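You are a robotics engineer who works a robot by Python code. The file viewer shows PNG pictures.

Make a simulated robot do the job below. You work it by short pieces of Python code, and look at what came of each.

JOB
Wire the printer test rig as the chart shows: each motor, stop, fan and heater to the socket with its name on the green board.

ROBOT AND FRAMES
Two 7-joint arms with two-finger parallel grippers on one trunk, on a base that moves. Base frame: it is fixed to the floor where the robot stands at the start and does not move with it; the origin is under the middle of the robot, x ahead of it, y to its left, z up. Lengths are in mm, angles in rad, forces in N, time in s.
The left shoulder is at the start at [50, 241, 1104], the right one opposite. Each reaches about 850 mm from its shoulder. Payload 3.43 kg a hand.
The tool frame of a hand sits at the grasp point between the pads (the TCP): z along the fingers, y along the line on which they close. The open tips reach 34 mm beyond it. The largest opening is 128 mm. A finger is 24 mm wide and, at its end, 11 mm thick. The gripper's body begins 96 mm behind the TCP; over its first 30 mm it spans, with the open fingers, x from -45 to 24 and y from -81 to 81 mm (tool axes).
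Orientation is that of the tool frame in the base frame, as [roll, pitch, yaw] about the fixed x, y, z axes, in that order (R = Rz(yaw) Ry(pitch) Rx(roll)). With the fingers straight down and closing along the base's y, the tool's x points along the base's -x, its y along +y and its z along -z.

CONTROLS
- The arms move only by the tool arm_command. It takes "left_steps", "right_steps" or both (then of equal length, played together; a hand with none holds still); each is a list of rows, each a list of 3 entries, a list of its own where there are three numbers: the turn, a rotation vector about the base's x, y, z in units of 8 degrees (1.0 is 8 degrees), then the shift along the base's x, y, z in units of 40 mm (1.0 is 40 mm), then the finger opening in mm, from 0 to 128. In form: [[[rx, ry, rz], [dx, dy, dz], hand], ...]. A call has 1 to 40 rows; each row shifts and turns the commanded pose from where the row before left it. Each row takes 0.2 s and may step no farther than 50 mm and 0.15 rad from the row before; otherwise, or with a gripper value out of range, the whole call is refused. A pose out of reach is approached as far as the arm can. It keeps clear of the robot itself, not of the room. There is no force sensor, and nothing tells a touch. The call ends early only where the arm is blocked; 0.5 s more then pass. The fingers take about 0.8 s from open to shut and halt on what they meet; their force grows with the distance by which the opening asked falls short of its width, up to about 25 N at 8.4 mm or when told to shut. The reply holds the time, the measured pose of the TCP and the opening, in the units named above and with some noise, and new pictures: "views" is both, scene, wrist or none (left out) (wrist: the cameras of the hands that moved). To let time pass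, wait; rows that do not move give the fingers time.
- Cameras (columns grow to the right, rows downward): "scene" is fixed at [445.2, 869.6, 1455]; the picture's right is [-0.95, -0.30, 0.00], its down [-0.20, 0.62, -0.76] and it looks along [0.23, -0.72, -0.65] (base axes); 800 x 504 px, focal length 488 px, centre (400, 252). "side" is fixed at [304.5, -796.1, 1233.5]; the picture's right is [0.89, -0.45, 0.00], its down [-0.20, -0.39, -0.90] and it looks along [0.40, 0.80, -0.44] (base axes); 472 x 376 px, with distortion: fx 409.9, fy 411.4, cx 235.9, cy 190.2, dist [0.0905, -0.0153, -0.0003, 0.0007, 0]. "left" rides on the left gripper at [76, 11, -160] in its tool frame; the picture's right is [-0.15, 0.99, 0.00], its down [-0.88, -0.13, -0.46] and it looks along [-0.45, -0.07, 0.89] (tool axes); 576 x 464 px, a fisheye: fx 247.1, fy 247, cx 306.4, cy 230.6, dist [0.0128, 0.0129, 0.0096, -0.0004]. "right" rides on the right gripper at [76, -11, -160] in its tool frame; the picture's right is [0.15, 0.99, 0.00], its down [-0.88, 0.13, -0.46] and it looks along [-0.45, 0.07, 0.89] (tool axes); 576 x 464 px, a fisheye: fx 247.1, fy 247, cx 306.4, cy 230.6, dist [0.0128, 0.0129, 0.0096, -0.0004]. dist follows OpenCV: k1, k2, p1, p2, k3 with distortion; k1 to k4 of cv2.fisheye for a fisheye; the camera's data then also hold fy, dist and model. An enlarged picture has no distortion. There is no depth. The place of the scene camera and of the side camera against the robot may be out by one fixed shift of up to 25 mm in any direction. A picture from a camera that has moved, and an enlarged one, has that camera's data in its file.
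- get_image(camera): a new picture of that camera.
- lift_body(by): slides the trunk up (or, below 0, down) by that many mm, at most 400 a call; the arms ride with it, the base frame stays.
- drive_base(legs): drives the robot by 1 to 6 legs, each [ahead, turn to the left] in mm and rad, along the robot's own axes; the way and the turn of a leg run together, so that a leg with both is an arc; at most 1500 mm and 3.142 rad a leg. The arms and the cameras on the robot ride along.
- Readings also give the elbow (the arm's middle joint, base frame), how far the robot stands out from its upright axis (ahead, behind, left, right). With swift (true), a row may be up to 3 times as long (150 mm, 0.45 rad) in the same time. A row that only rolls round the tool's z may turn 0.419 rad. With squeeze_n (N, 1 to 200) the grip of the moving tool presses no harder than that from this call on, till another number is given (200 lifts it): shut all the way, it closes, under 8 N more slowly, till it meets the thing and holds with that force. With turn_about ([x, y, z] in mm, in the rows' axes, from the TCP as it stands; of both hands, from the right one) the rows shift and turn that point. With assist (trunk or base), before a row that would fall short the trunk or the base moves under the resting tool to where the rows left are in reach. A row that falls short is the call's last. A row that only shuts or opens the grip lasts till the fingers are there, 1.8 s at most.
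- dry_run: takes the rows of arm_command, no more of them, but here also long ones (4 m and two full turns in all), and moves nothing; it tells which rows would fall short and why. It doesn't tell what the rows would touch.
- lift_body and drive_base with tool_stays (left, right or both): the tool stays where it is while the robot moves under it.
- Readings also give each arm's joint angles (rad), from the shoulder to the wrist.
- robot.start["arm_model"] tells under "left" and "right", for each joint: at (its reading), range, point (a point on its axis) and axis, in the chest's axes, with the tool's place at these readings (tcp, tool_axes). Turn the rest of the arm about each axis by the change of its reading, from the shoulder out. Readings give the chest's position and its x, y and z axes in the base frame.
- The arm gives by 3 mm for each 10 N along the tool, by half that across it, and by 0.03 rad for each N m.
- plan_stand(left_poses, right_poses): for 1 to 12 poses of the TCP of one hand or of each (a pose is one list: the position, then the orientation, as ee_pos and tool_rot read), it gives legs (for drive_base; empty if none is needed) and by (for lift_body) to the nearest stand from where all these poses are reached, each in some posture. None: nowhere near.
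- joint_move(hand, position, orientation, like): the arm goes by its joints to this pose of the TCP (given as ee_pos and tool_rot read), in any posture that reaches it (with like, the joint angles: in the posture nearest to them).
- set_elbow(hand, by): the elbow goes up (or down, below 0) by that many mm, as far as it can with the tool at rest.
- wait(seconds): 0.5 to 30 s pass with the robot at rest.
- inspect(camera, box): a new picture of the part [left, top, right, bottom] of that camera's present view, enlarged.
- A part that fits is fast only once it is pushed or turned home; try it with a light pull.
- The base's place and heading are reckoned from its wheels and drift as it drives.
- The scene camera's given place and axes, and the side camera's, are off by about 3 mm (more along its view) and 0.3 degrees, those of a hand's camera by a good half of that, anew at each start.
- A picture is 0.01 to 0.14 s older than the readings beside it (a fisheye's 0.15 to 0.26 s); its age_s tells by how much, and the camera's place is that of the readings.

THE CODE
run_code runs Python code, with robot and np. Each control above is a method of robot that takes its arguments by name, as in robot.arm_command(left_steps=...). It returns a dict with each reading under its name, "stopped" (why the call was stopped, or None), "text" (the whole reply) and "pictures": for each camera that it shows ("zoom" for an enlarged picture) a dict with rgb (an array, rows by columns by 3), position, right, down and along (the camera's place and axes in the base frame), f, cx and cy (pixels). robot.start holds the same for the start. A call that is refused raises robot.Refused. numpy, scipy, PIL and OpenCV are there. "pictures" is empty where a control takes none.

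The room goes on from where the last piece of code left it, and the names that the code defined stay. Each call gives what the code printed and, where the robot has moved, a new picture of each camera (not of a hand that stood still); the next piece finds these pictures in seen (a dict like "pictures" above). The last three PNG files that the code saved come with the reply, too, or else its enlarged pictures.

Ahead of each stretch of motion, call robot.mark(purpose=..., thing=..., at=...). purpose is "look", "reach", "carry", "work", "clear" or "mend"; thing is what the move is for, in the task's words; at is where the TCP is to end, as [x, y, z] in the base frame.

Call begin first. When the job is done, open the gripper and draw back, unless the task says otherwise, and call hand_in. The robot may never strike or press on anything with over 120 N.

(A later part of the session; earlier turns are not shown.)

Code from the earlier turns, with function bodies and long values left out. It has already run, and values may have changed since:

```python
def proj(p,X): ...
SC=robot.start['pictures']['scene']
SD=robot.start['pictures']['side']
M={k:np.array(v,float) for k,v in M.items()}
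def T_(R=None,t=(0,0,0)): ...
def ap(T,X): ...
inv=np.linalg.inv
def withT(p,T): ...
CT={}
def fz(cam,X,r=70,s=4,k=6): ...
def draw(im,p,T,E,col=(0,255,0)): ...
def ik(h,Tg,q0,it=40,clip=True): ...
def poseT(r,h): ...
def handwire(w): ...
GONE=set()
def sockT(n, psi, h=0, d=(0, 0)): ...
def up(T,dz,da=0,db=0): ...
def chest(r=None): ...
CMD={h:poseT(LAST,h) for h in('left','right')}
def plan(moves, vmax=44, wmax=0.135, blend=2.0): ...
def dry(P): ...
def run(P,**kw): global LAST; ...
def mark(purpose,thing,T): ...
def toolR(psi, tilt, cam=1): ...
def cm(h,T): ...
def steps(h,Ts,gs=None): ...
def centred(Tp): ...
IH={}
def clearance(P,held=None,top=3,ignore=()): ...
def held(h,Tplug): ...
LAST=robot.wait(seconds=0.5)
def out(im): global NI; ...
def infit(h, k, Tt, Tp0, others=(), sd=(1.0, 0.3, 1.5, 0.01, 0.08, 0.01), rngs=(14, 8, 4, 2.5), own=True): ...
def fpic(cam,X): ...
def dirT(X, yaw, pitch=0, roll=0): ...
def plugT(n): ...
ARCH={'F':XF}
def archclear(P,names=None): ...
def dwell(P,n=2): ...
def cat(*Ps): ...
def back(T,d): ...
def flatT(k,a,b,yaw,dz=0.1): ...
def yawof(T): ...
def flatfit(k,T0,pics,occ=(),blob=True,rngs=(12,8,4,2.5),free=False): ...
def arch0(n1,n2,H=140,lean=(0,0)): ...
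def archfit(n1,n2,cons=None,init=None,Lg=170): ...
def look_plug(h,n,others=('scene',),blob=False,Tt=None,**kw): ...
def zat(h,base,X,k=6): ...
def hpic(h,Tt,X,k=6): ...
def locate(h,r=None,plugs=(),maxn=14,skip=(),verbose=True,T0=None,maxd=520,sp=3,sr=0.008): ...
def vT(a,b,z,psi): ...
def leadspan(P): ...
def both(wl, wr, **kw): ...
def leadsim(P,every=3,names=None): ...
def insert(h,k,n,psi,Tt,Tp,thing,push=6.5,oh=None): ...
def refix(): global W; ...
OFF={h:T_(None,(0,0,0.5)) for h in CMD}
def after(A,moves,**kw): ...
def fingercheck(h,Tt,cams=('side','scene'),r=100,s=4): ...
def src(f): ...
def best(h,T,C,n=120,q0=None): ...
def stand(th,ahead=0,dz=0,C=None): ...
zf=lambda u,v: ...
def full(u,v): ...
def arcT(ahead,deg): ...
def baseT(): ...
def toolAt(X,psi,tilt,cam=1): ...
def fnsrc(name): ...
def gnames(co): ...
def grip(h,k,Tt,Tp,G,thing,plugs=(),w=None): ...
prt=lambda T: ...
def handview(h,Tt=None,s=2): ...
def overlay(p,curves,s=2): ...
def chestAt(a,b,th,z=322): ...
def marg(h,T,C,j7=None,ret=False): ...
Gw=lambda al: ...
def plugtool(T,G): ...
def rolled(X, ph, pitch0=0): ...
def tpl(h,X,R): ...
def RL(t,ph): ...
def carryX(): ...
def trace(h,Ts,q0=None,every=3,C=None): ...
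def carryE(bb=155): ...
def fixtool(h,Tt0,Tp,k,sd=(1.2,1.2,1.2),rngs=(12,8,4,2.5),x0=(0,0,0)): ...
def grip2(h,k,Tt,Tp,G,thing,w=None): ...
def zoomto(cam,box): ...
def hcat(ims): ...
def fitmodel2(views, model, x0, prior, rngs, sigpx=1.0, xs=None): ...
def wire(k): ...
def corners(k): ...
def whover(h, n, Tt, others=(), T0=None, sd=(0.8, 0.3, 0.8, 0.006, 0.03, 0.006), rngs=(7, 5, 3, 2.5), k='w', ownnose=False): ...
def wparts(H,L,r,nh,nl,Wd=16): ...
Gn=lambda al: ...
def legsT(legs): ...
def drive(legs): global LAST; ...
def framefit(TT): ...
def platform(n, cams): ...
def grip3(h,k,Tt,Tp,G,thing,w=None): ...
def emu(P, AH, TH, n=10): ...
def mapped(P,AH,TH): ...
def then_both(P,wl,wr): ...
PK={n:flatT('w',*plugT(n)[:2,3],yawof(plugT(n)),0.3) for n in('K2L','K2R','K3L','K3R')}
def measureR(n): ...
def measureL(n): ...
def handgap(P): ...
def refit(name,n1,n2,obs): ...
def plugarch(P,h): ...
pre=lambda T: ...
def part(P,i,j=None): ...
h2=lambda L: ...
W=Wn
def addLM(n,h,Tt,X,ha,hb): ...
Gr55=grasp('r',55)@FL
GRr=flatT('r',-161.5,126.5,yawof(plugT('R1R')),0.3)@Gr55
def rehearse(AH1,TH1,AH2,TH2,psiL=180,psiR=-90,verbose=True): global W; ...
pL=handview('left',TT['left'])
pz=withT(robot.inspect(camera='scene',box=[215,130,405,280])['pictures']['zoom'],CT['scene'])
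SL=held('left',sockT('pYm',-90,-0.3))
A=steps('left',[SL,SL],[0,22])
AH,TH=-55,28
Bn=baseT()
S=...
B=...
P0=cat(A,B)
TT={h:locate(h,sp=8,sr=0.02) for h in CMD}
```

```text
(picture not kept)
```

```python
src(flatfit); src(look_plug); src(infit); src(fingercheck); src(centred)
TT['left']=locate('left',sp=4,sr=0.006,plugs=('R1L','R1R'),maxd=600); Wn=framefit(TT)
X=ap(plugT('R1R'),(0,0,-8)); Tp=flatfit('r',plugT('R1R'),[hpic('right',TT['right'],X),fpic('side',X)],[],blob=False,rngs=(8,5,3,2.5)); out(hcat(flatfit.ims))
X=ap(plugT('R1L'),(0,0,-8)); Tp2=flatfit('r',plugT('R1L'),[fpic('scene',X),hpic('left',TT['left'],X)],[],blob=False,rngs=(8,5,3,2.5)); out(hcat(flatfit.ims))
```

```text
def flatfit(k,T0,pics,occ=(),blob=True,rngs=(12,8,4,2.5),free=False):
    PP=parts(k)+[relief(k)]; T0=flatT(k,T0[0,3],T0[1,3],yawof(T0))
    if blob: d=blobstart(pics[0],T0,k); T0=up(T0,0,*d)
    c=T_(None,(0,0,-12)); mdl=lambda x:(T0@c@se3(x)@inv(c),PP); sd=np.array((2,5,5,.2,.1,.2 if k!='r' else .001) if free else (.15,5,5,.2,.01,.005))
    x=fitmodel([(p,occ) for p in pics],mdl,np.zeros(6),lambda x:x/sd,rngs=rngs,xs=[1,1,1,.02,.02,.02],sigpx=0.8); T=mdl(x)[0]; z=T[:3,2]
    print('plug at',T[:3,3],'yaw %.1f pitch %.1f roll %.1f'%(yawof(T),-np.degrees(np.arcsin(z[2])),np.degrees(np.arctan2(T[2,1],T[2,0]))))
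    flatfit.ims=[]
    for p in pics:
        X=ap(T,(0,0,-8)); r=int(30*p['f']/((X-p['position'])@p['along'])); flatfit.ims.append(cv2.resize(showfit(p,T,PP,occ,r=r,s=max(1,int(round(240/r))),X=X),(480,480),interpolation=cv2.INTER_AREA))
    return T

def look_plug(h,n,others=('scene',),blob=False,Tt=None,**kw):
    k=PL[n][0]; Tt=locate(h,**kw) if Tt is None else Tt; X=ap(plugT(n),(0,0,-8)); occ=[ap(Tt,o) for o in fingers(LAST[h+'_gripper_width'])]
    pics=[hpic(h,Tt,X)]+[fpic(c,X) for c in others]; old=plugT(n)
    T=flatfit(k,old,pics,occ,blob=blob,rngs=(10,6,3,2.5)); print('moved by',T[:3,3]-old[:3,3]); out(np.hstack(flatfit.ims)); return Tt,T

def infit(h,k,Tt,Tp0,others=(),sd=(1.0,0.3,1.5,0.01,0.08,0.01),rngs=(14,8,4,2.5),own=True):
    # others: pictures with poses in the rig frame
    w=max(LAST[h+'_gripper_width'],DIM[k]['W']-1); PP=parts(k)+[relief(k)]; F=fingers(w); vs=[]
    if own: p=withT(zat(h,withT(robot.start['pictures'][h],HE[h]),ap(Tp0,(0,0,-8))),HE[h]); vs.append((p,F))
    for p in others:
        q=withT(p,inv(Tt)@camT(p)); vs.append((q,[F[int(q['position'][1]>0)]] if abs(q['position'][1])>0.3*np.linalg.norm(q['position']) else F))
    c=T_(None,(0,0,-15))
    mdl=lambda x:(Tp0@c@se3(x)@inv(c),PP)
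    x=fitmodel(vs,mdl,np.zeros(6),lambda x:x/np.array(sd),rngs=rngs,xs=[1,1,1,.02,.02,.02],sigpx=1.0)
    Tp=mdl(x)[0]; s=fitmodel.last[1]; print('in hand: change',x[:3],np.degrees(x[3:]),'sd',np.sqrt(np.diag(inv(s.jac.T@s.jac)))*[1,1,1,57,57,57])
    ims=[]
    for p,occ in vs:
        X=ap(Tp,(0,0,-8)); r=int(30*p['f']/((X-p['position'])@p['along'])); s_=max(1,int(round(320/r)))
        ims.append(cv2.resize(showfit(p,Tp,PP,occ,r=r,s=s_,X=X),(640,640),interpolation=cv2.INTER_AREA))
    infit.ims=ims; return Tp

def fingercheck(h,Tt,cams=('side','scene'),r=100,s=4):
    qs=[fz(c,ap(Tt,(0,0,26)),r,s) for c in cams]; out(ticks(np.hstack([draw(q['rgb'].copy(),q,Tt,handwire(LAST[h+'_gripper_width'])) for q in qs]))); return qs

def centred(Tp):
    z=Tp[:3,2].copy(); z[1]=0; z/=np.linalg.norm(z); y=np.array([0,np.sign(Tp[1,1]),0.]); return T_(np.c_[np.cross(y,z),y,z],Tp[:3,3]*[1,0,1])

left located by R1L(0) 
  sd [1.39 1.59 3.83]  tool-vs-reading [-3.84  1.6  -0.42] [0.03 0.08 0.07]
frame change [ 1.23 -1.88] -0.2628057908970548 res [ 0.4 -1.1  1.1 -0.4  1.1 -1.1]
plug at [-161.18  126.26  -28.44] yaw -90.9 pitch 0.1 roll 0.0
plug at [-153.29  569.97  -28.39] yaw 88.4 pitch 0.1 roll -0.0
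at 285 s; pictures: o143.png, o144.png
```

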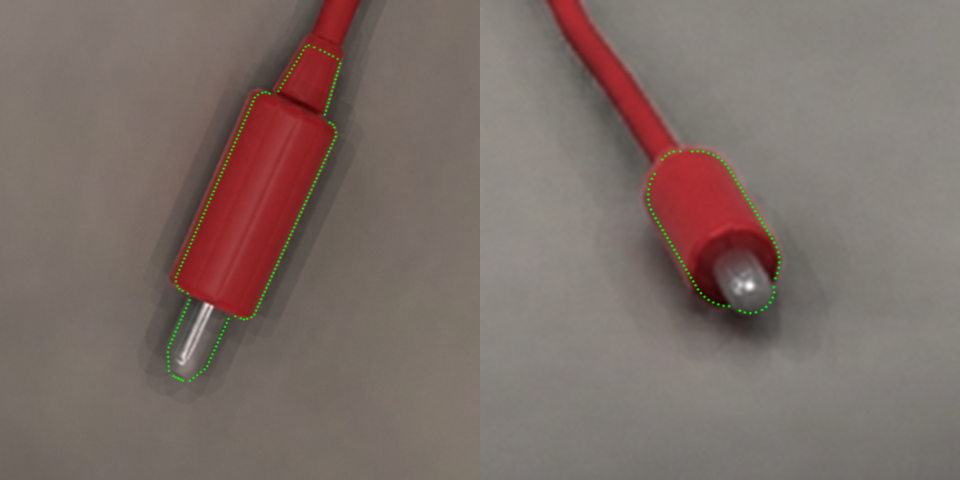

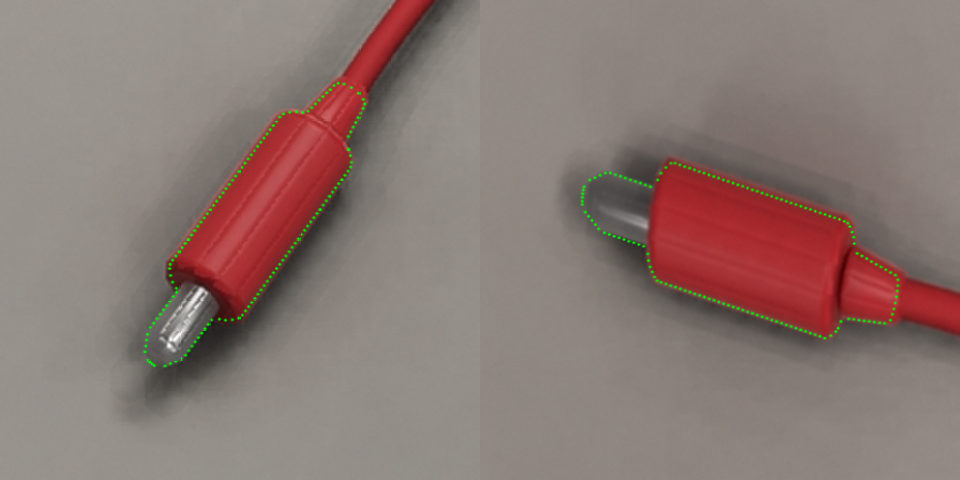

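```python
W=Wn
for h in OFF: OFF[h]=T_(None,(0,0,0.5))
PK['R1R']=flatT('r',-161.3,126.3,-90.9,0.3); PK['R1L']=flatT('r',-153.3,570,88.6,0.3)
GRr=PK['R1R']@Gr55; GLr=PK['R1L']@Gr55
P=dwell(plan({'right':dict(w=[cm('right',up(GRr,22))],g=20,delay=3),'left':dict(w=[T_(RL(6,0),(-160,562,75))],g=20)}),1)
clearance(P); archclear(P); handgap(P); assert 'every row' in dry(P)
mark('reach','right plug of the red lead for the HEATER',up(GRr,22))
r=run(P)
Tt,Tp=measureR('R1R')
print(Tp[:3,3],yawof(Tp))
```

```text
clearance {'r body': (69.1, 'motor pYm', 12), 'r cam': (53.5, 'table', 17), 'r wrist': (110.4, 'table', 12), 'r fing': (23.1, 'table', 12), 'l body': (195.6, 'panel', 17), 'l cam': (214.2, 'shaft pEm', 16), 'l wrist': (261.6, 'shaft pEm', 16), 'l fing': (73.5, 'table', 17)}
  between hands 75
near arches {}
[(0, 240, 'body', 'cam'), (1, 243, 'body', 'cam'), (2, 245, 'body', 'cam'), (3, 239, 'body', 'cam'), (4, 219, 'body', 'cam'), (5, 190, 'body', 'cam'), (6, 165, 'cam', 'cam'), (7, 129, 'cam', 'wrist'), (8, 89, 'cam', 'wrist'), (9, 56, 'cam', 'wrist'), (10, 44, 'cam', 'wrist'), (11, 42, 'cam', 'wrist'), (12, 43, 'cam', 'wrist'), (13, 46, 'cam', 'wrist'), (14, 51, 'cam', 'wrist'), (15, 56, 'cam', 'wrist'), (16, 57, 'cam', 'wrist'), (17, 57, 'cam', 'wrist')]
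rows 18 | every row is in reach
right t 288.5 rig [-161.5  161.    19.3] err [-0.9 -0.9  0.6] 0.18deg w 20.1 q [ 1.62  0.02 -2.22  1.34 -1.11  1.9   0.23] elbow [-118.  108.  324.] chest z 1103.0
left t 288.5 rig [-161.4  562.    75.2] err [-1.4  0.2  0.2] 0.08deg w 20.2 q [ 1.68  0.41 -1.8   1.24 -1.52  1.46 -1.35] elbow [-456.  579.  345.] chest z 1103.0
right located by LbXm(0) LbZm(0) 
  sd [0.66 0.57 0.49]  tool-vs-reading [ 0.35 -0.36  0.33] [ 0.02 -0.02  0.02]
plug at [-161.34  126.51  -28.42] yaw -90.8 pitch 0.1 roll 0.0
tool shift [ 0.59  0.1  -0.44]
[-161.34  126.51  -28.25] -90.7775316685132
at 289 s; pictures: scene, right, left, side, o145.png, o146.png, o147.png
```

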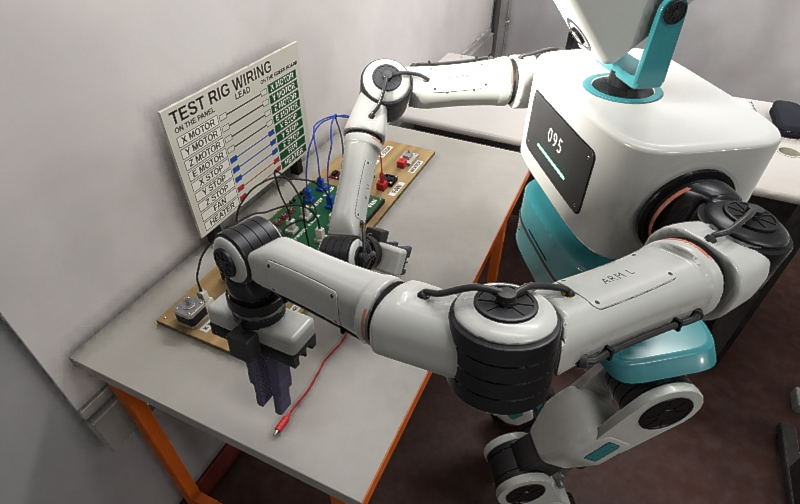

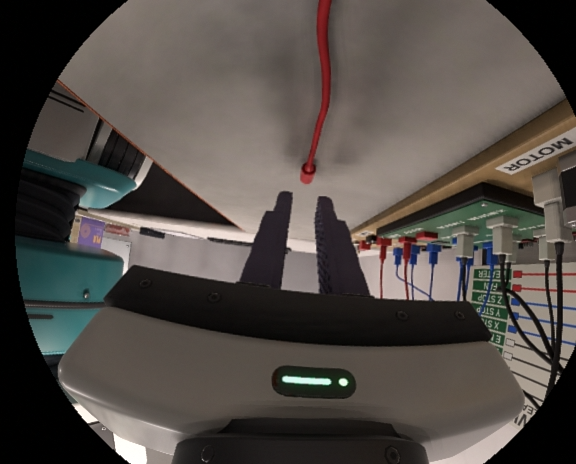

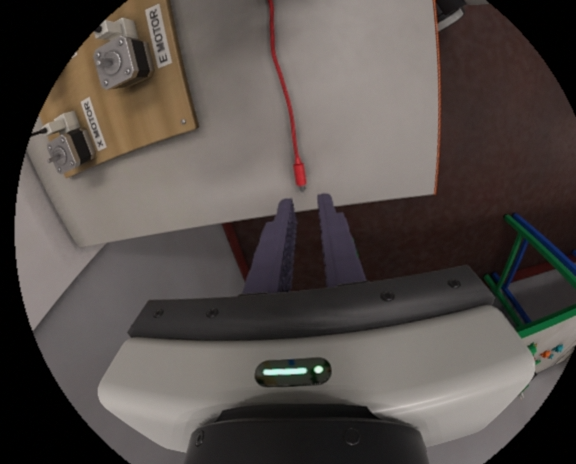

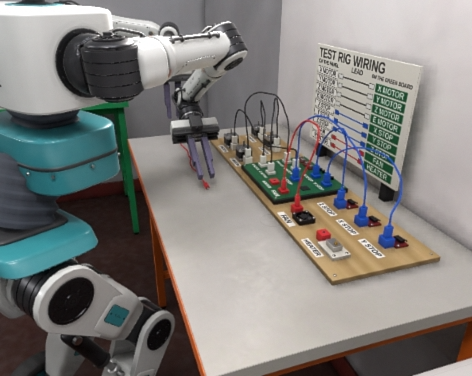

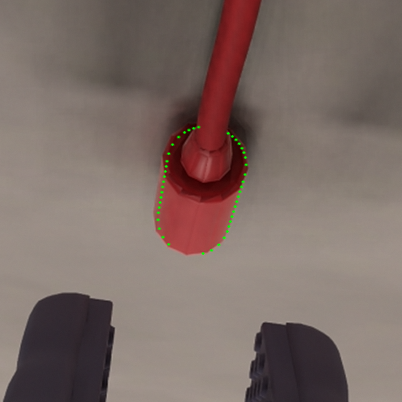

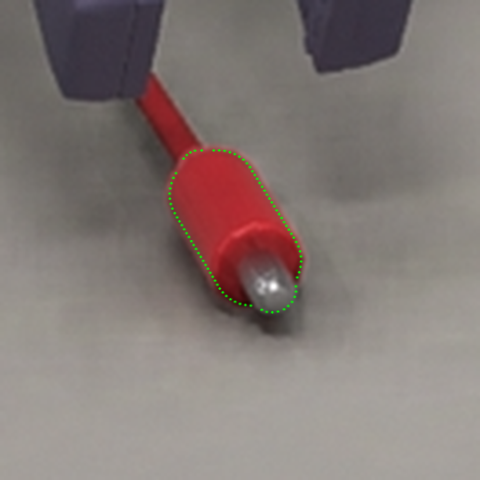

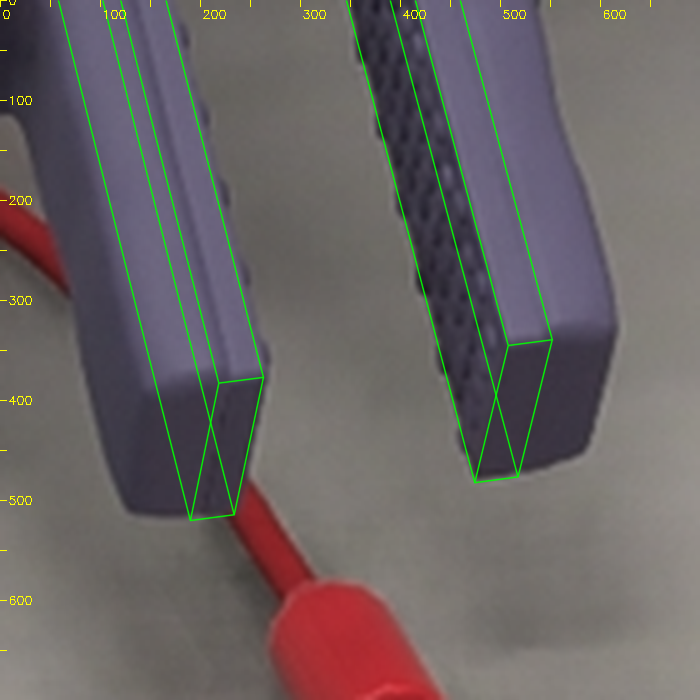

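```python
Tt=T_(None,(-0.3,0,0.3))@Tt
Tp=flatT('r',-161.35,126.4,-90.8,0.3); Tg=Tp@Gr55
assert 'every row' in dry(steps('right',[up(Tg,10),up(Tg,3),Tg]))
TtR=grip3('right','r',Tt,Tp,Gr55,'right plug of the red lead for the HEATER'); GONE.add('R1R')
print(LAST['right_gripper_width'])
q=fz('side',ap(Tp,(0,0,-8)),70,8); out(q['rgb'])
```

```text
rows 3 | every row is in reach
right offset [ 0.12  1.29 -0.76] [-0.19 -0.03  0.04]
right t 289.9 rig [-162.   161.    -3.5] err [-1.6 -2.2  1. ] 0.28deg w 10.8 q [ 1.57  0.   -2.24  1.29 -1.14  1.87  0.21] elbow [-122.  112.  308.] chest z 1103.0
in hand: change [-0.26  0.47  0.02] [-0.07  0.03 -0.  ] sd [0.2  0.09 0.68 0.3  0.41 0.34]
vs nominal [-0.25  0.49  0.02]
10.8
at 290 s; pictures: scene, right, side, o148.png, o149.png
```

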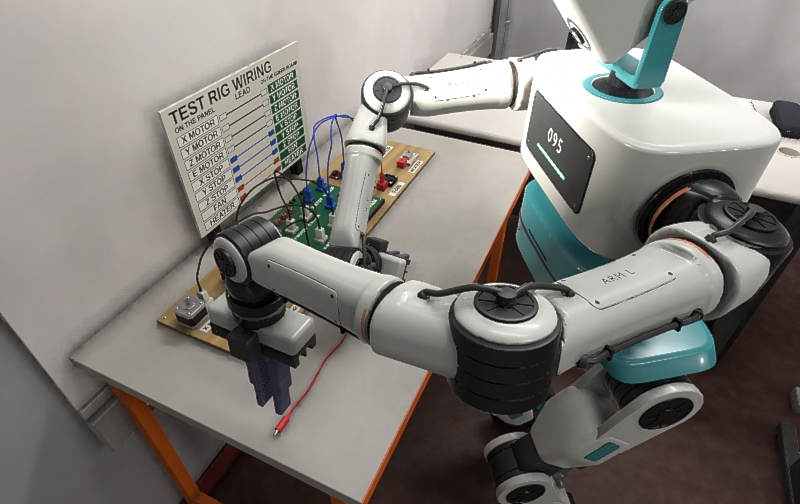

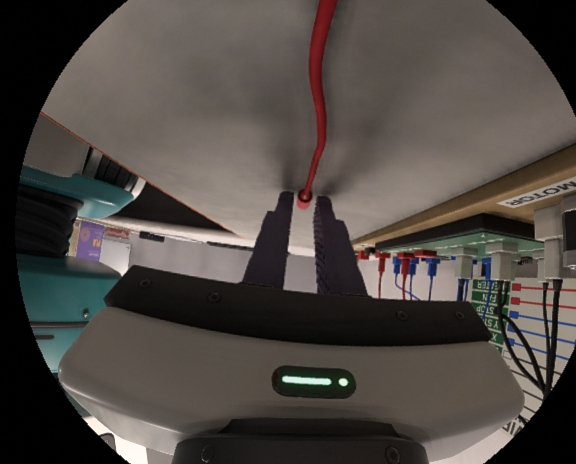

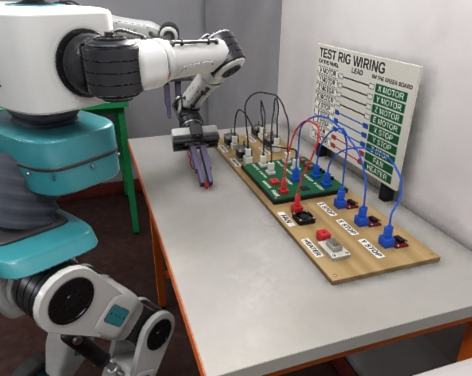

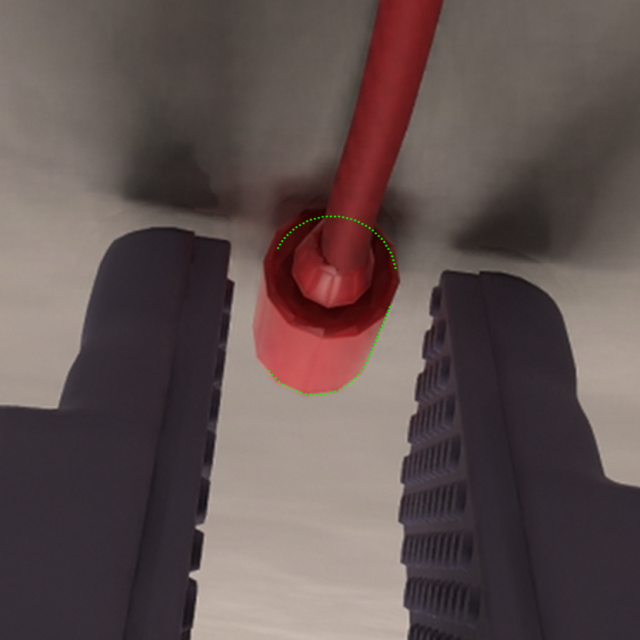

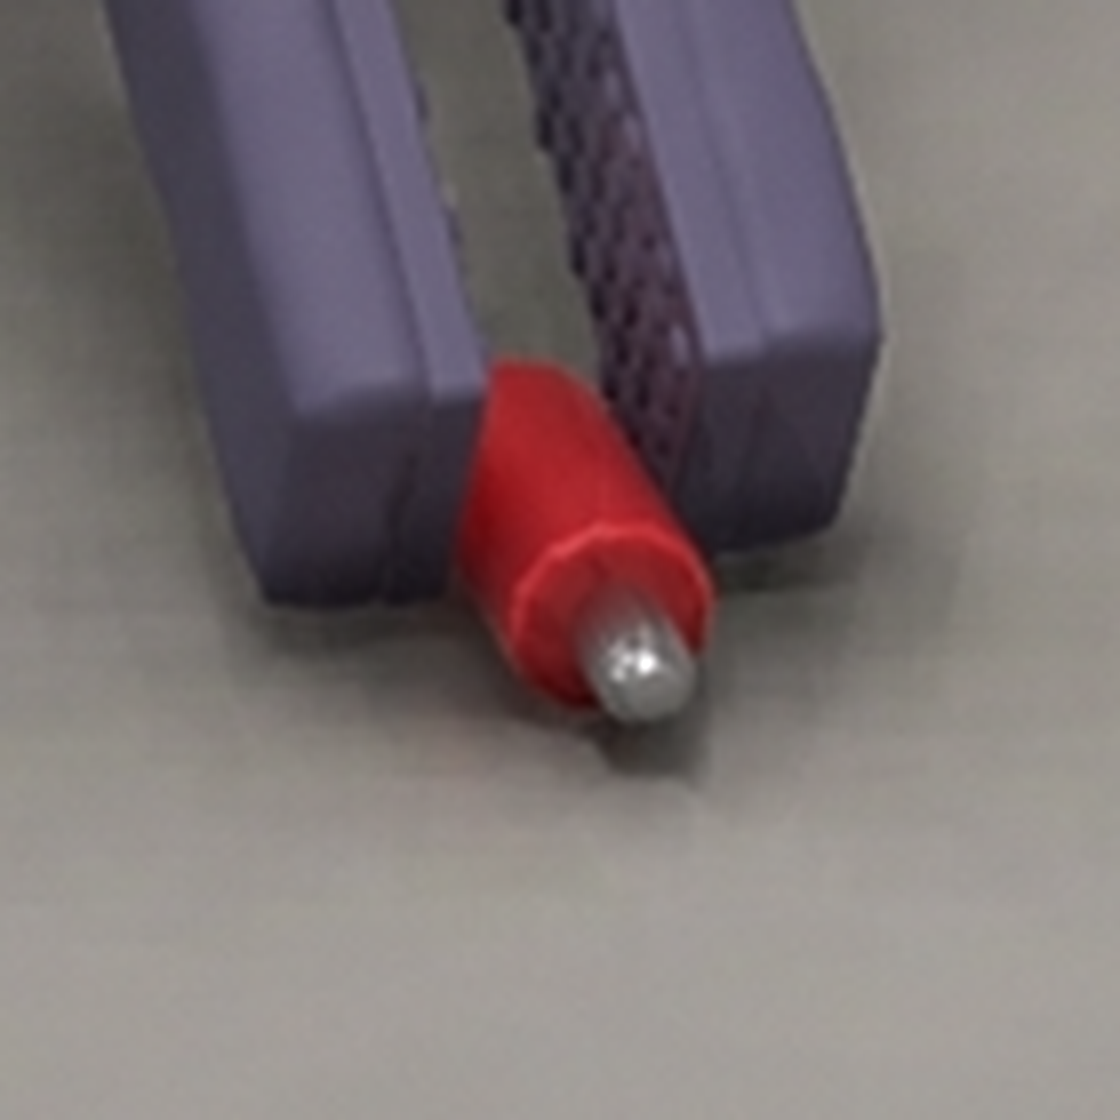

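```python
IH['right']=centred(IH['right'])
a_,b_=-161.35,126.4
P=dwell(plan({'right':dict(w=[cm('right',held('right',dirT((a_,b_+8,-18),-90,20))),cm('right',held('right',dirT((a_,b_+25,-12),-90,52)))]),'left':dict(w=[cm('left',up(GLr,22))],g=20,delay=4)}))
clearance(P,held={'right':'r'}); handgap(P); assert 'every row' in dry(P)
mark('reach','left plug of the red lead for the HEATER',up(GLr,22))
r=run(P)
Tq=infit('right','r',inv(W)@poseT(LAST,'right'),IH['right'],[fpic('side',ap(inv(W)@poseT(LAST,'right')@IH['right'],(0,0,-8)))],sd=(0.8,0.3,0.8,0.01,0.04,0.01),rngs=(8,5,3,2.5)); out(hcat(infit.ims))
TtL,TpL=measureL('R1L')
print(TpL[:3,3],yawof(TpL))
```

```text
clearance {'r body': (62.0, 'motor pYm', 0), 'r cam': (38.1, 'table', 0), 'r wrist': (94.8, 'table', 0), 'r fing': (2.4, 'table', 0), 'r plug': (1.0, 'table', 0), 'l body': (71.3, 'motor pEm', 14), 'l cam': (53.5, 'table', 14), 'l wrist': (110.4, 'table', 12), 'l fing': (23.1, 'table', 12)}
  between hands 54
[(0, 69, 'cam', 'wrist'), (1, 64, 'cam', 'wrist'), (2, 67, 'cam', 'wrist'), (3, 93, 'cam', 'wrist'), (4, 114, 'cam', 'wrist'), (5, 120, 'cam', 'cam'), (6, 108, 'cam', 'cam'), (7, 106, 'cam', 'cam'), (8, 92, 'wrist', 'cam'), (9, 58, 'wrist', 'cam'), (10, 35, 'wrist', 'cam'), (11, 33, 'wrist', 'cam'), (12, 35, 'wrist', 'cam'), (13, 35, 'wrist', 'cam'), (14, 35, 'wrist', 'cam')]
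rows 15 | every row is in reach
right t 293.0 rig [-161.6  154.3   31. ] err [-0.5 -0.8  0.4] 0.23deg w 10.8 q [ 1.88  0.69 -2.11  2.16 -1.53  1.21  0.41] elbow [-68. -90. 384.] chest z 1104.5
left t 293.0 rig [-154.8  533.6   19.4] err [-0.7 -0.6  0.7] 0.24deg w 20.2 q [ 1.6  -0.03 -2.2   1.31 -2.07  1.66 -0.72] elbow [-364.  482.  316.] chest z 1104.5
in hand: change [-0.32 -0.07 -0.16] [ 0.4   2.83 -0.  ] sd [0.16 0.09 0.49 0.38 0.45 0.57]
left located by  
  sd [1.2 1.2 1.2]  tool-vs-reading [0. 0. 0.] [0. 0. 0.]
plug at [-152.94  569.06  -28.4 ] yaw 86.9 pitch -0.0 roll -0.0
tool shift [ 0.71 -0.02 -0.12]
[-152.94  569.06  -28.25] 86.9468423964002
at 293 s; pictures: scene, right, left, side, o150.png, o151.png, o152.png
```

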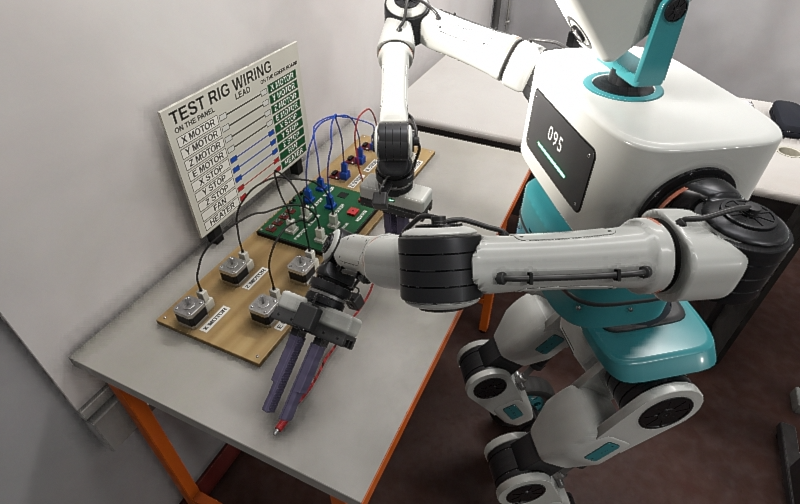

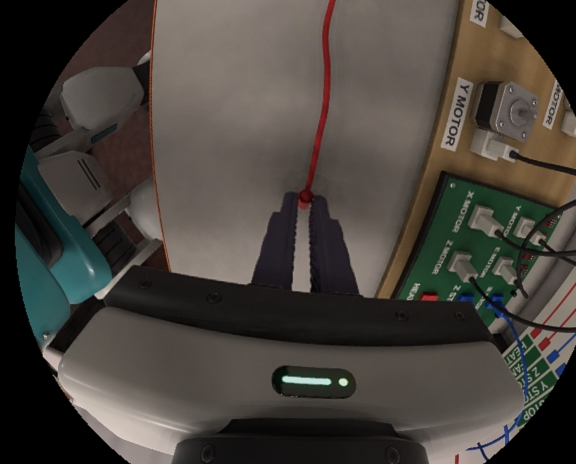

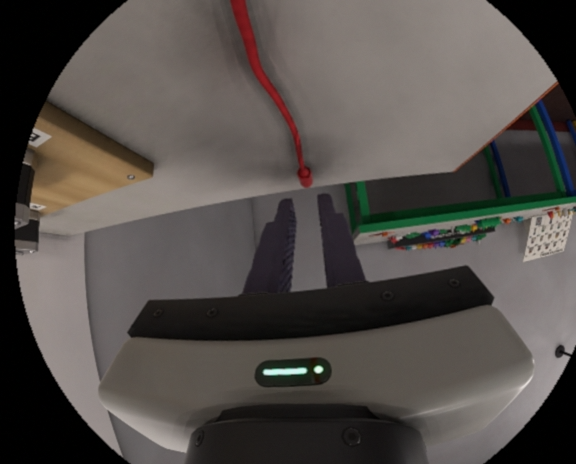

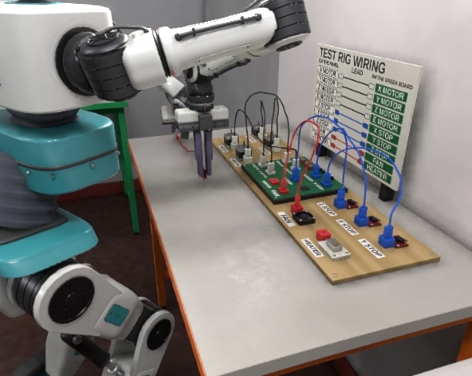

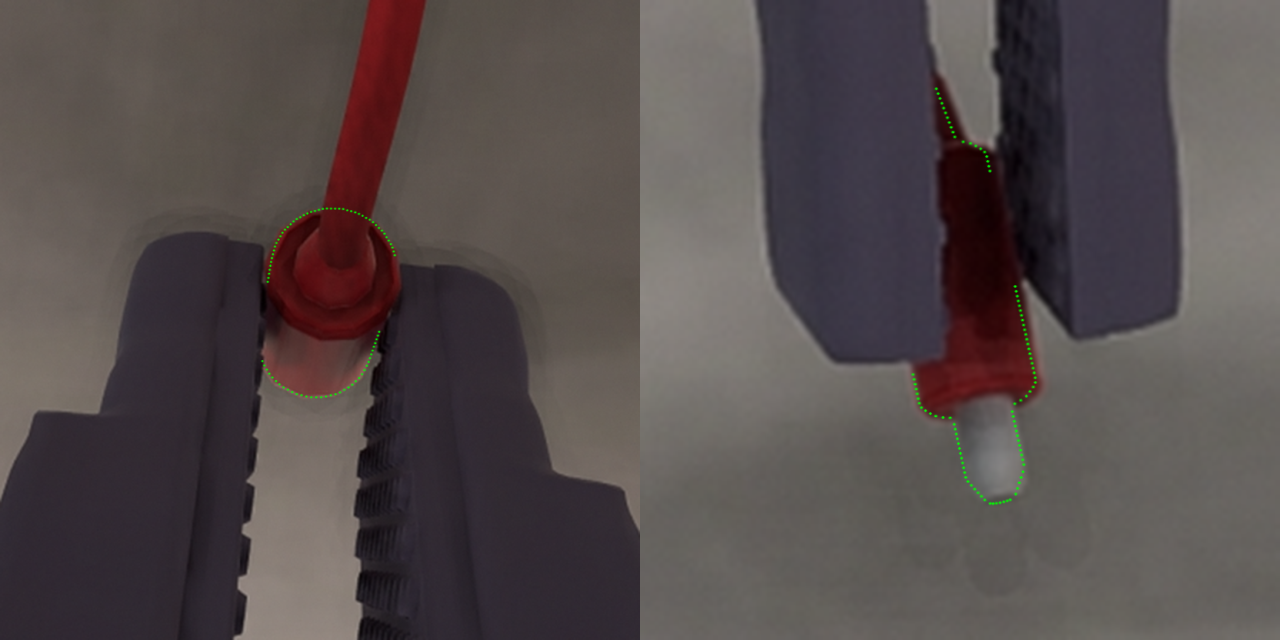

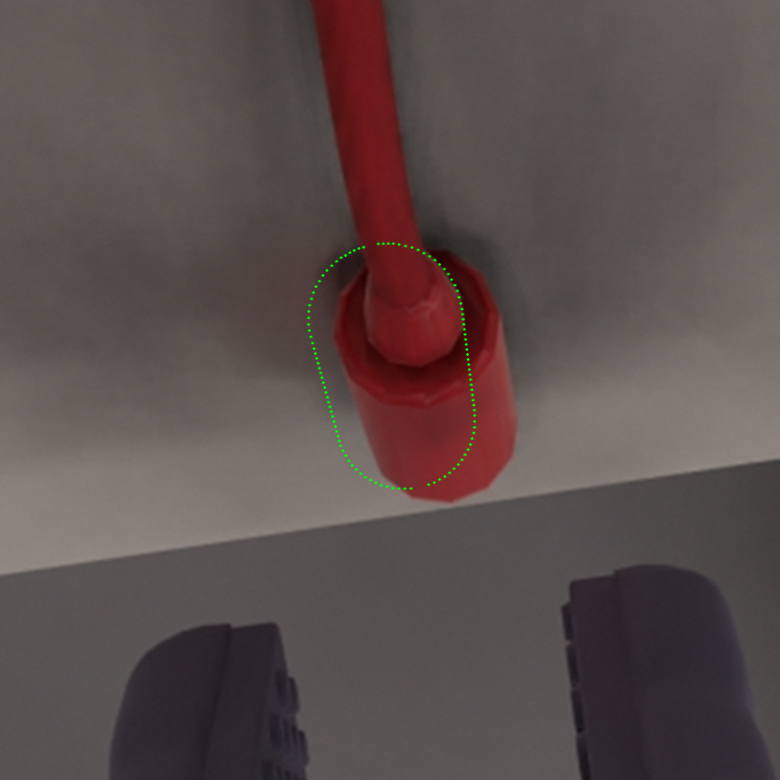

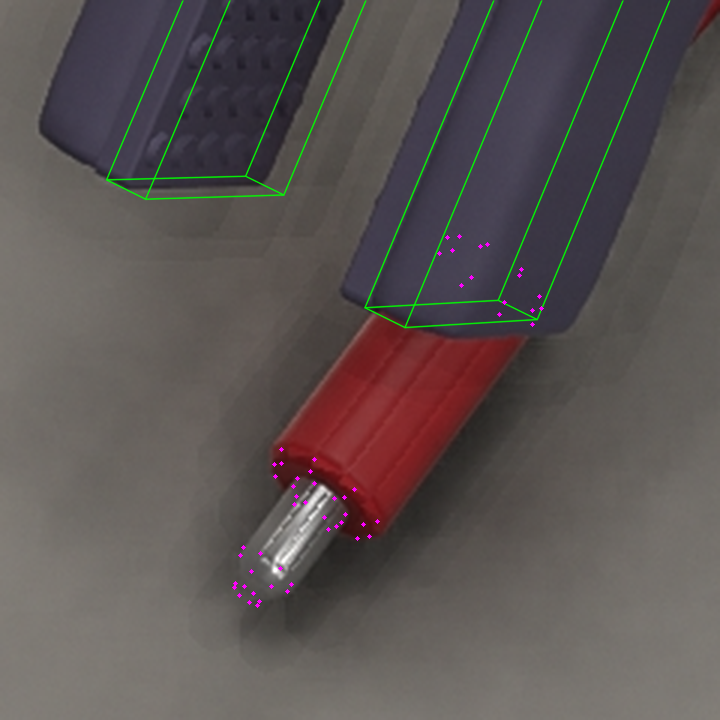

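```python
TtL2=fixtool('left',TtL,TpL,'r',x0=(-2.3,0,0.3),sd=(3,1.2,1.2),rngs=(6,4,2.5))
q=fz('scene',ap(TpL,(0,0,-8))+[0,0,10],120,3); out(draw(q['rgb'].copy(),q,TtL2,handwire(LAST['left_gripper_width'])))
```

```text
tool shift [ 2.3   0.22 -0.78]
at 293 s; pictures: o153.png, o154.png
```

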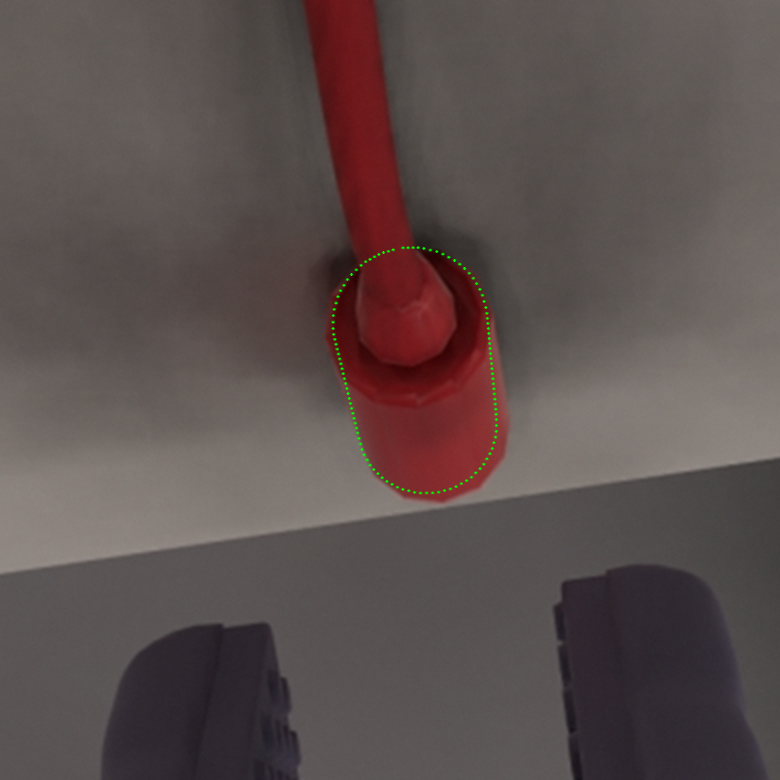

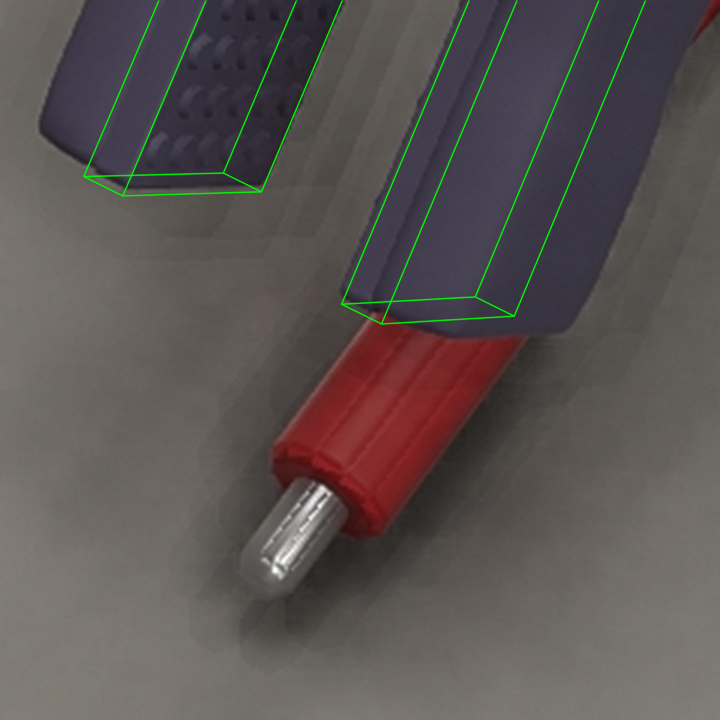

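```python
TtL2=T_(None,(0.1,-0.7,0.1))@TtL2
TpL=flatT('r',TpL[0,3]-0.2,TpL[1,3],88.0,0.25); Tg=TpL@Gr55
assert 'every row' in dry(steps('left',[up(Tg,10),up(Tg,3),Tg]))
TtL=grip3('left','r',TtL2,TpL,Gr55,'left plug of the red lead for the HEATER'); GONE.add('R1L')
print(LAST['left_gripper_width'])
q=fz('scene',ap(TpL,(0,0,-8)),100,5); out(q['rgb'])
```

```text
rows 3 | every row is in reach
left offset [-2.49  1.19  0.12] [-0.23 -0.01 -0.06]
left t 294.5 rig [-157.8  532.8   -4. ] err [-1.2 -1.5 -0.3] 0.16deg w 10.7 q [ 1.56 -0.03 -2.22  1.31 -2.1   1.63 -0.7 ] elbow [-366.  481.  306.] chest z 1104.5
in hand: change [ 0.64  0.11 -0.03] [ 0.    0.11 -0.  ] sd [0.2  0.14 0.68 0.33 0.43 0.34]
vs nominal [ 0.67  0.11 -0.03]
10.7
at 295 s; pictures: scene, left, side, o155.png, o156.png
```

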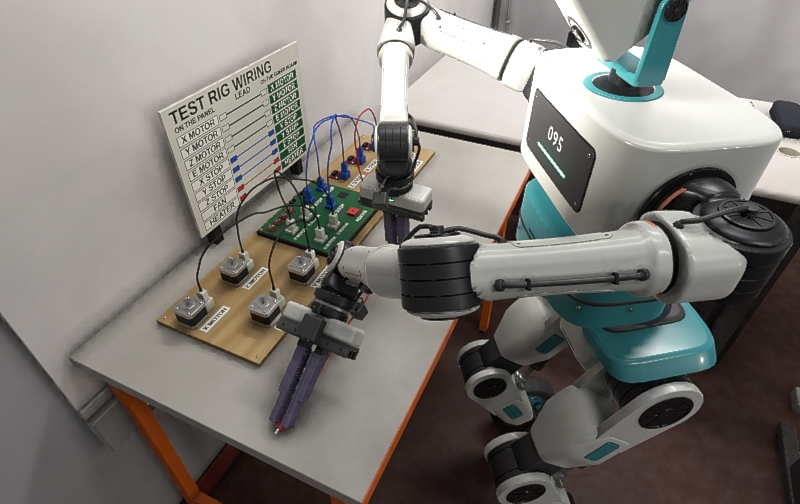

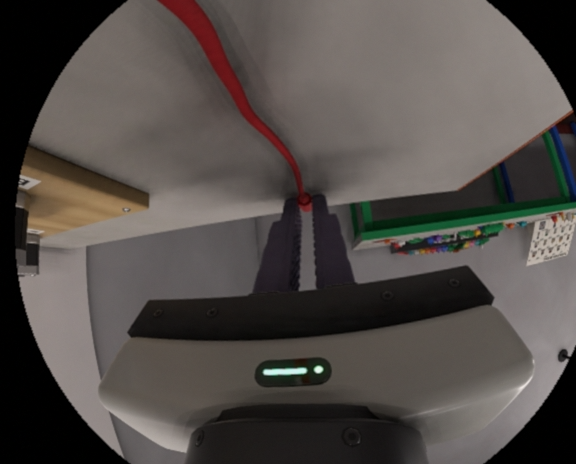

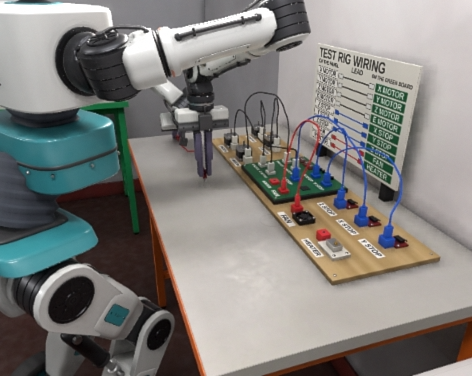

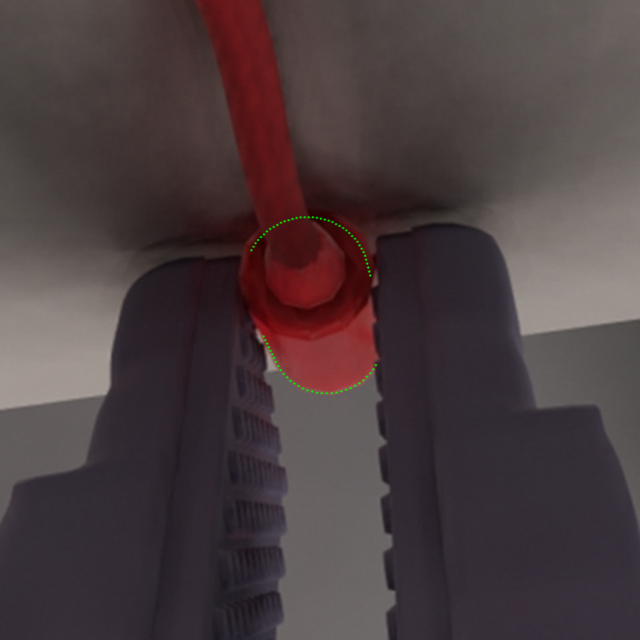

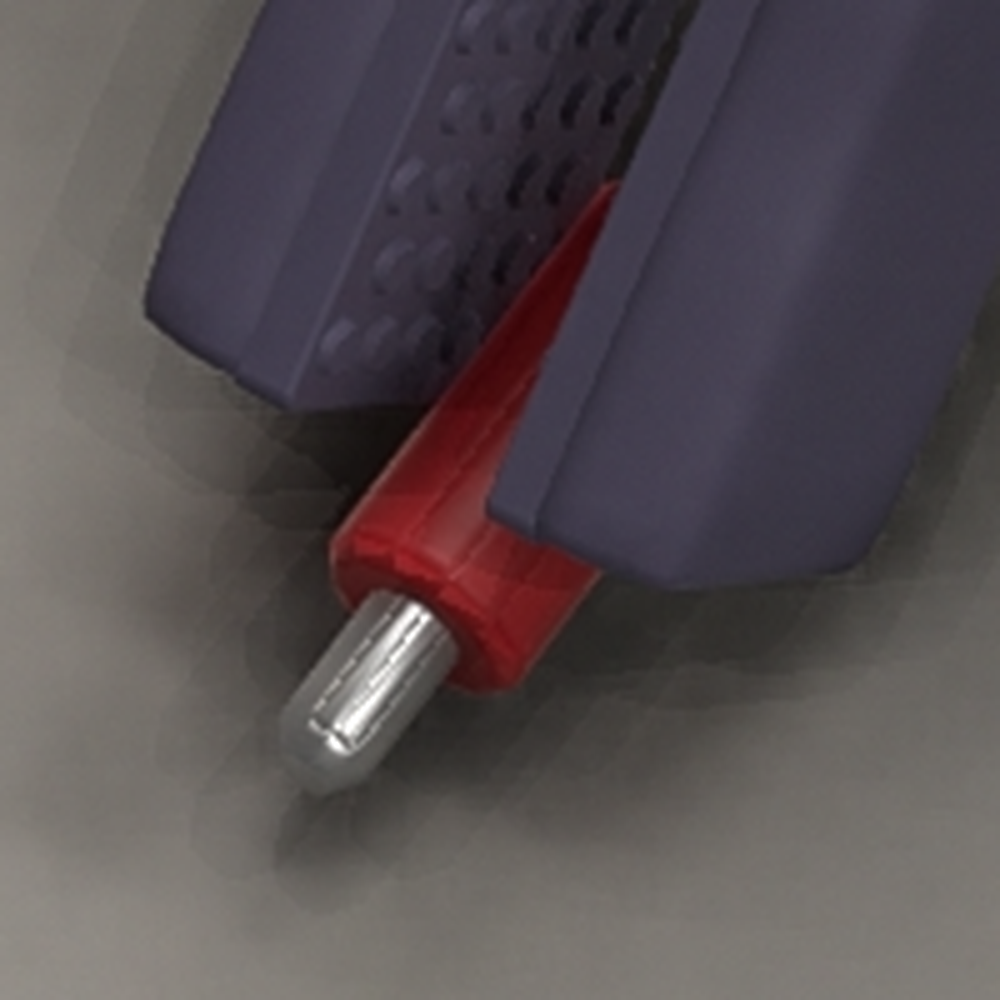

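```python
IH['left']=centred(IH['left']); IH['right']=centred(Tq)
def ori(psi,tilt,az):
    z=toolR(psi,tilt)[:,2]; x=np.array([np.cos(np.radians(az)),np.sin(np.radians(az)),0]); x[2]=-(x@z)/z[2]; x/=np.linalg.norm(x); return np.c_[x,np.cross(z,x),z]
for h in CMD: OFF[h]=T_(None,(0,0,0.5))
OFF['left']=T_(None,(-2,0,0.5))
wl=[tpl('left',(-163,548,4),RL(42,-8)),tpl('left',(-198,488,46),ori(-105,29,-35)),tpl('left',(-238,415,78),ori(-125,24,15))]
wr=[held('right',dirT((-158,156,10),-90,62)),held('right',dirT((-148,158,45),-83,75)),held('right',dirT((-135,150,76),-72,86))]
P=both(wl,wr); leadspan(P); archclear(P); clearance(P,{'left':'r','right':'r'}); handgap(P); dry(P)
def test2(P,AH,TH,psiL,psiR):
    global W
    W0=W; c0=dict(CMD); B1=baseT(); B2=B1@arcT(AH,TH)
    S={h:([W@B1@arcT(AH*s,TH*s)@inv(B1)@inv(W)@P[h][0][-1] for s in np.arange(1,11)/10],[11]*10) for h in CMD}; archclear(S); clearance(S,{'left':'r','right':'r'}); leadsim(S,2)
    try:
        for h in P: CMD[h]=P[h][0][-1]
        W=W0@B1@inv(B2); print('B2',B2[:2,3],np.degrees(np.arctan2(B2[1,0],B2[0,0])),[np.round((inv(W)@CMD[h]@IH[h])[:3,3]) for h in CMD])
        P2=both([held('left',vT(-18,58,36,psiL)),held('left',sockT('bH',psiL,15))],[held('right',vT(-22,-200,36,psiR)),held('right',sockT('pH',psiR,15))]); leadspan(P2); archclear(P2); clearance(P2,{'left':'r','right':'r'})
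        P3={'left':([W@held('left',sockT('bH',psiL,-6))],[0]),'right':([W@held('right',sockT('pH',psiR,-6))],[0])}
        PP=cat(P,P2,P3); 
    finally: W=W0; CMD.update(c0)
    dry(PP)
    for h in CMD:
        Q=trace(h,PP[h][0],every=6); qq,err,Pj=ik(h,inv(chest())@PP[h][0][-2],Q[-2],it=5,clip=False); J=ap(B2@inv(B1)@inv(W)@chest(),Pj[0]); print(h,np.round(J[3:]).tolist())
        for c,p0 in(('scene',SC),('side',SD)):
            p=withT(p0,CT[c]); print('  ',c,np.round(proj(p,J[[1,3,5]])).tolist(),'bH',np.round(proj(p,M['bH'])),'pH',np.round(proj(p,M['pH'])))
test2(P,38,-45,180,-90)
```

```text
span [367. 360. 351. 343. 336. 329. 322. 315. 309. 304. 299. 294. 290. 286. 283. 280. 278. 276. 276.]
near arches {}
clearance {'l body': (66.2, 'motor pEm', 0), 'l cam': (39.7, 'table', 0), 'l wrist': (96.8, 'table', 0), 'l fing': (4.1, 'table', 0), 'l plug': (3.8, 'table', 0), 'r body': (132.8, 'plug pYm', 0), 'r cam': (182.2, 'shaft pYm', 0), 'r wrist': (208.5, 'plug bXm', 0), 'r fing': (32.2, 'table', 0), 'r plug': (15.2, 'table', 0)}
  between hands 74
[(0, 50, 'wrist', 'cam'), (1, 53, 'wrist', 'cam'), (2, 66, 'wrist', 'cam'), (3, 81, 'wrist', 'cam'), (4, 90, 'wrist', 'cam'), (5, 101, 'wrist', 'cam'), (6, 111, 'wrist', 'cam'), (7, 121, 'wrist', 'cam'), (8, 127, 'cam', 'cam'), (9, 130, 'cam', 'cam'), (10, 135, 'cam', 'cam'), (11, 141, 'cam', 'cam'), (12, 150, 'cam', 'cam'), (13, 160, 'cam', 'cam'), (14, 172, 'cam', 'cam'), (15, 186, 'cam', 'cam'), (16, 194, 'body', 'cam'), (17, 196, 'body', 'cam'), (18, 197, 'body', 'cam')]
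rows 19 | every row is in reach
near arches {}
clearance {'l body': (206.3, 'plug bF', 9), 'l cam': (251.1, 'plug bF', 9), 'l wrist': (279.9, 'plug bF', 9), 'l fing': (87.2, 'plug bZm', 9), 'l plug': (82.6, 'plug bZm', 9), 'r body': (149.1, 'plug bF', 1), 'r cam': (243.6, 'plug bF', 2), 'r wrist': (209.5, 'plug bF', 0), 'r fing': (111.0, 'plug bF', 3), 'r plug': (100.3, 'table', 0)}
  between hands 206
[(0, 216, {'F': 182, 'Zs': 202, 'Ys': 284, 'Xs': 262, 'E': 207, 'X': 161, 'Z': 147, 'Y': 146}), (2, 216, {'F': 144, 'Zs': 185, 'Ys': 256, 'Xs': 245, 'E': 166, 'X': 182, 'Z': 155, 'Y': 126}), (4, 216, {'F': 137, 'Zs': 189, 'Ys': 249, 'Xs': 243, 'E': 153, 'X': 145, 'Z': 153, 'Y': 94}), (6, 216, {'F': 145, 'Zs': 179, 'Ys': 254, 'Xs': 238, 'E': 156, 'X': 110, 'Z': 117, 'Y': 87}), (8, 216, {'F': 126, 'Zs': 147, 'Ys': 237, 'Xs': 208, 'E': 151, 'X': 102, 'Z': 89, 'Y': 124}), (9, 216, {'F': 109, 'Zs': 132, 'Ys': 218, 'Xs': 193, 'E': 156, 'X': 116, 'Z': 86, 'Y': 153})]
B2 [-508.31  106.46] -11.172582188275614 [array([-70., 114.,  78.]), array([-183., -147.,   76.])]
span [274. 268. 262. 258. 257. 258. 259. 260.]
near arches {}
clearance {'l body': (122.3, 'plug bF', 7), 'l cam': (178.0, 'plug bF', 7), 'l wrist': (194.4, 'plug bF', 7), 'l fing': (16.2, 'bH', 7), 'l plug': (5.4, 'bH', 7), 'r body': (93.3, 'plug pYs', 7), 'r cam': (178.9, 'plug pYs', 7), 'r wrist': (175.2, 'plug pYs', 7), 'r fing': (14.6, 'heater', 7), 'r plug': (5.4, 'pH', 7)}
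  between hands 202
rows 28 | every row is in reach
0 [ 1.57 -0.02 -2.2   1.32 -2.08  1.63 -0.7 ] 0.0
6 [ 1.69  0.24 -1.91  1.64 -1.91  1.65 -0.17] 0.0
12 [ 1.68  0.38 -1.73  1.92 -1.88  1.68  0.65] 0.0
18 [ 1.65  0.42 -1.6   2.12 -1.88  1.73  1.38] 0.0
24 [ 1.5   0.31 -1.69  1.98 -2.26  1.66  1.86] 0.0
27 [ 1.44  0.29 -1.76  1.89 -2.35  1.58  1.87] 0.0
left [[-103.0, 347.0, 288.0], [-109.0, 250.0, 272.0], [-162.0, 55.0, 244.0], [-130.0, 55.0, 199.0]]
   scene [[520.0, 203.0], [305.0, 174.0], [420.0, 126.0]] bH [[353. 211.]] pH [[402. 160.]]
   side [[83.0, 40.0], [203.0, 49.0], [212.0, 89.0]] bH [[274. 180.]] pH [[324. 232.]]
0 [ 1.88  0.72 -2.11  2.18 -1.55  1.2   0.41] 0.0
6 [ 1.96  1.1  -2.1   2.36 -1.63  1.03  0.19] 0.0
12 [ 1.98  1.31 -2.07  2.35 -1.48  0.96 -0.2 ] 0.0
18 [ 1.98  1.43 -2.05  2.28 -1.27  0.96 -0.57] 0.0
24 [ 1.64  0.81 -1.93  1.18 -0.72  1.26 -1.6 ] 0.0
27 [ 1.53  0.68 -1.92  0.92 -0.68  1.31 -1.75] 0.0
right [[-295.0, -367.0, 313.0], [-201.0, -383.0, 291.0], [-5.0, -376.0, 234.0], [-5.0, -342.0, 191.0]]
   scene [[636.0, 80.0], [546.0, 34.0], [430.0, 50.0]] bH [[353. 211.]] pH [[402. 160.]]
   side [[20.0, 80.0], [201.0, 115.0], [401.0, 151.0]] bH [[274. 180.]] pH [[324. 232.]]
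at 295 s; pictures: scene, side
```

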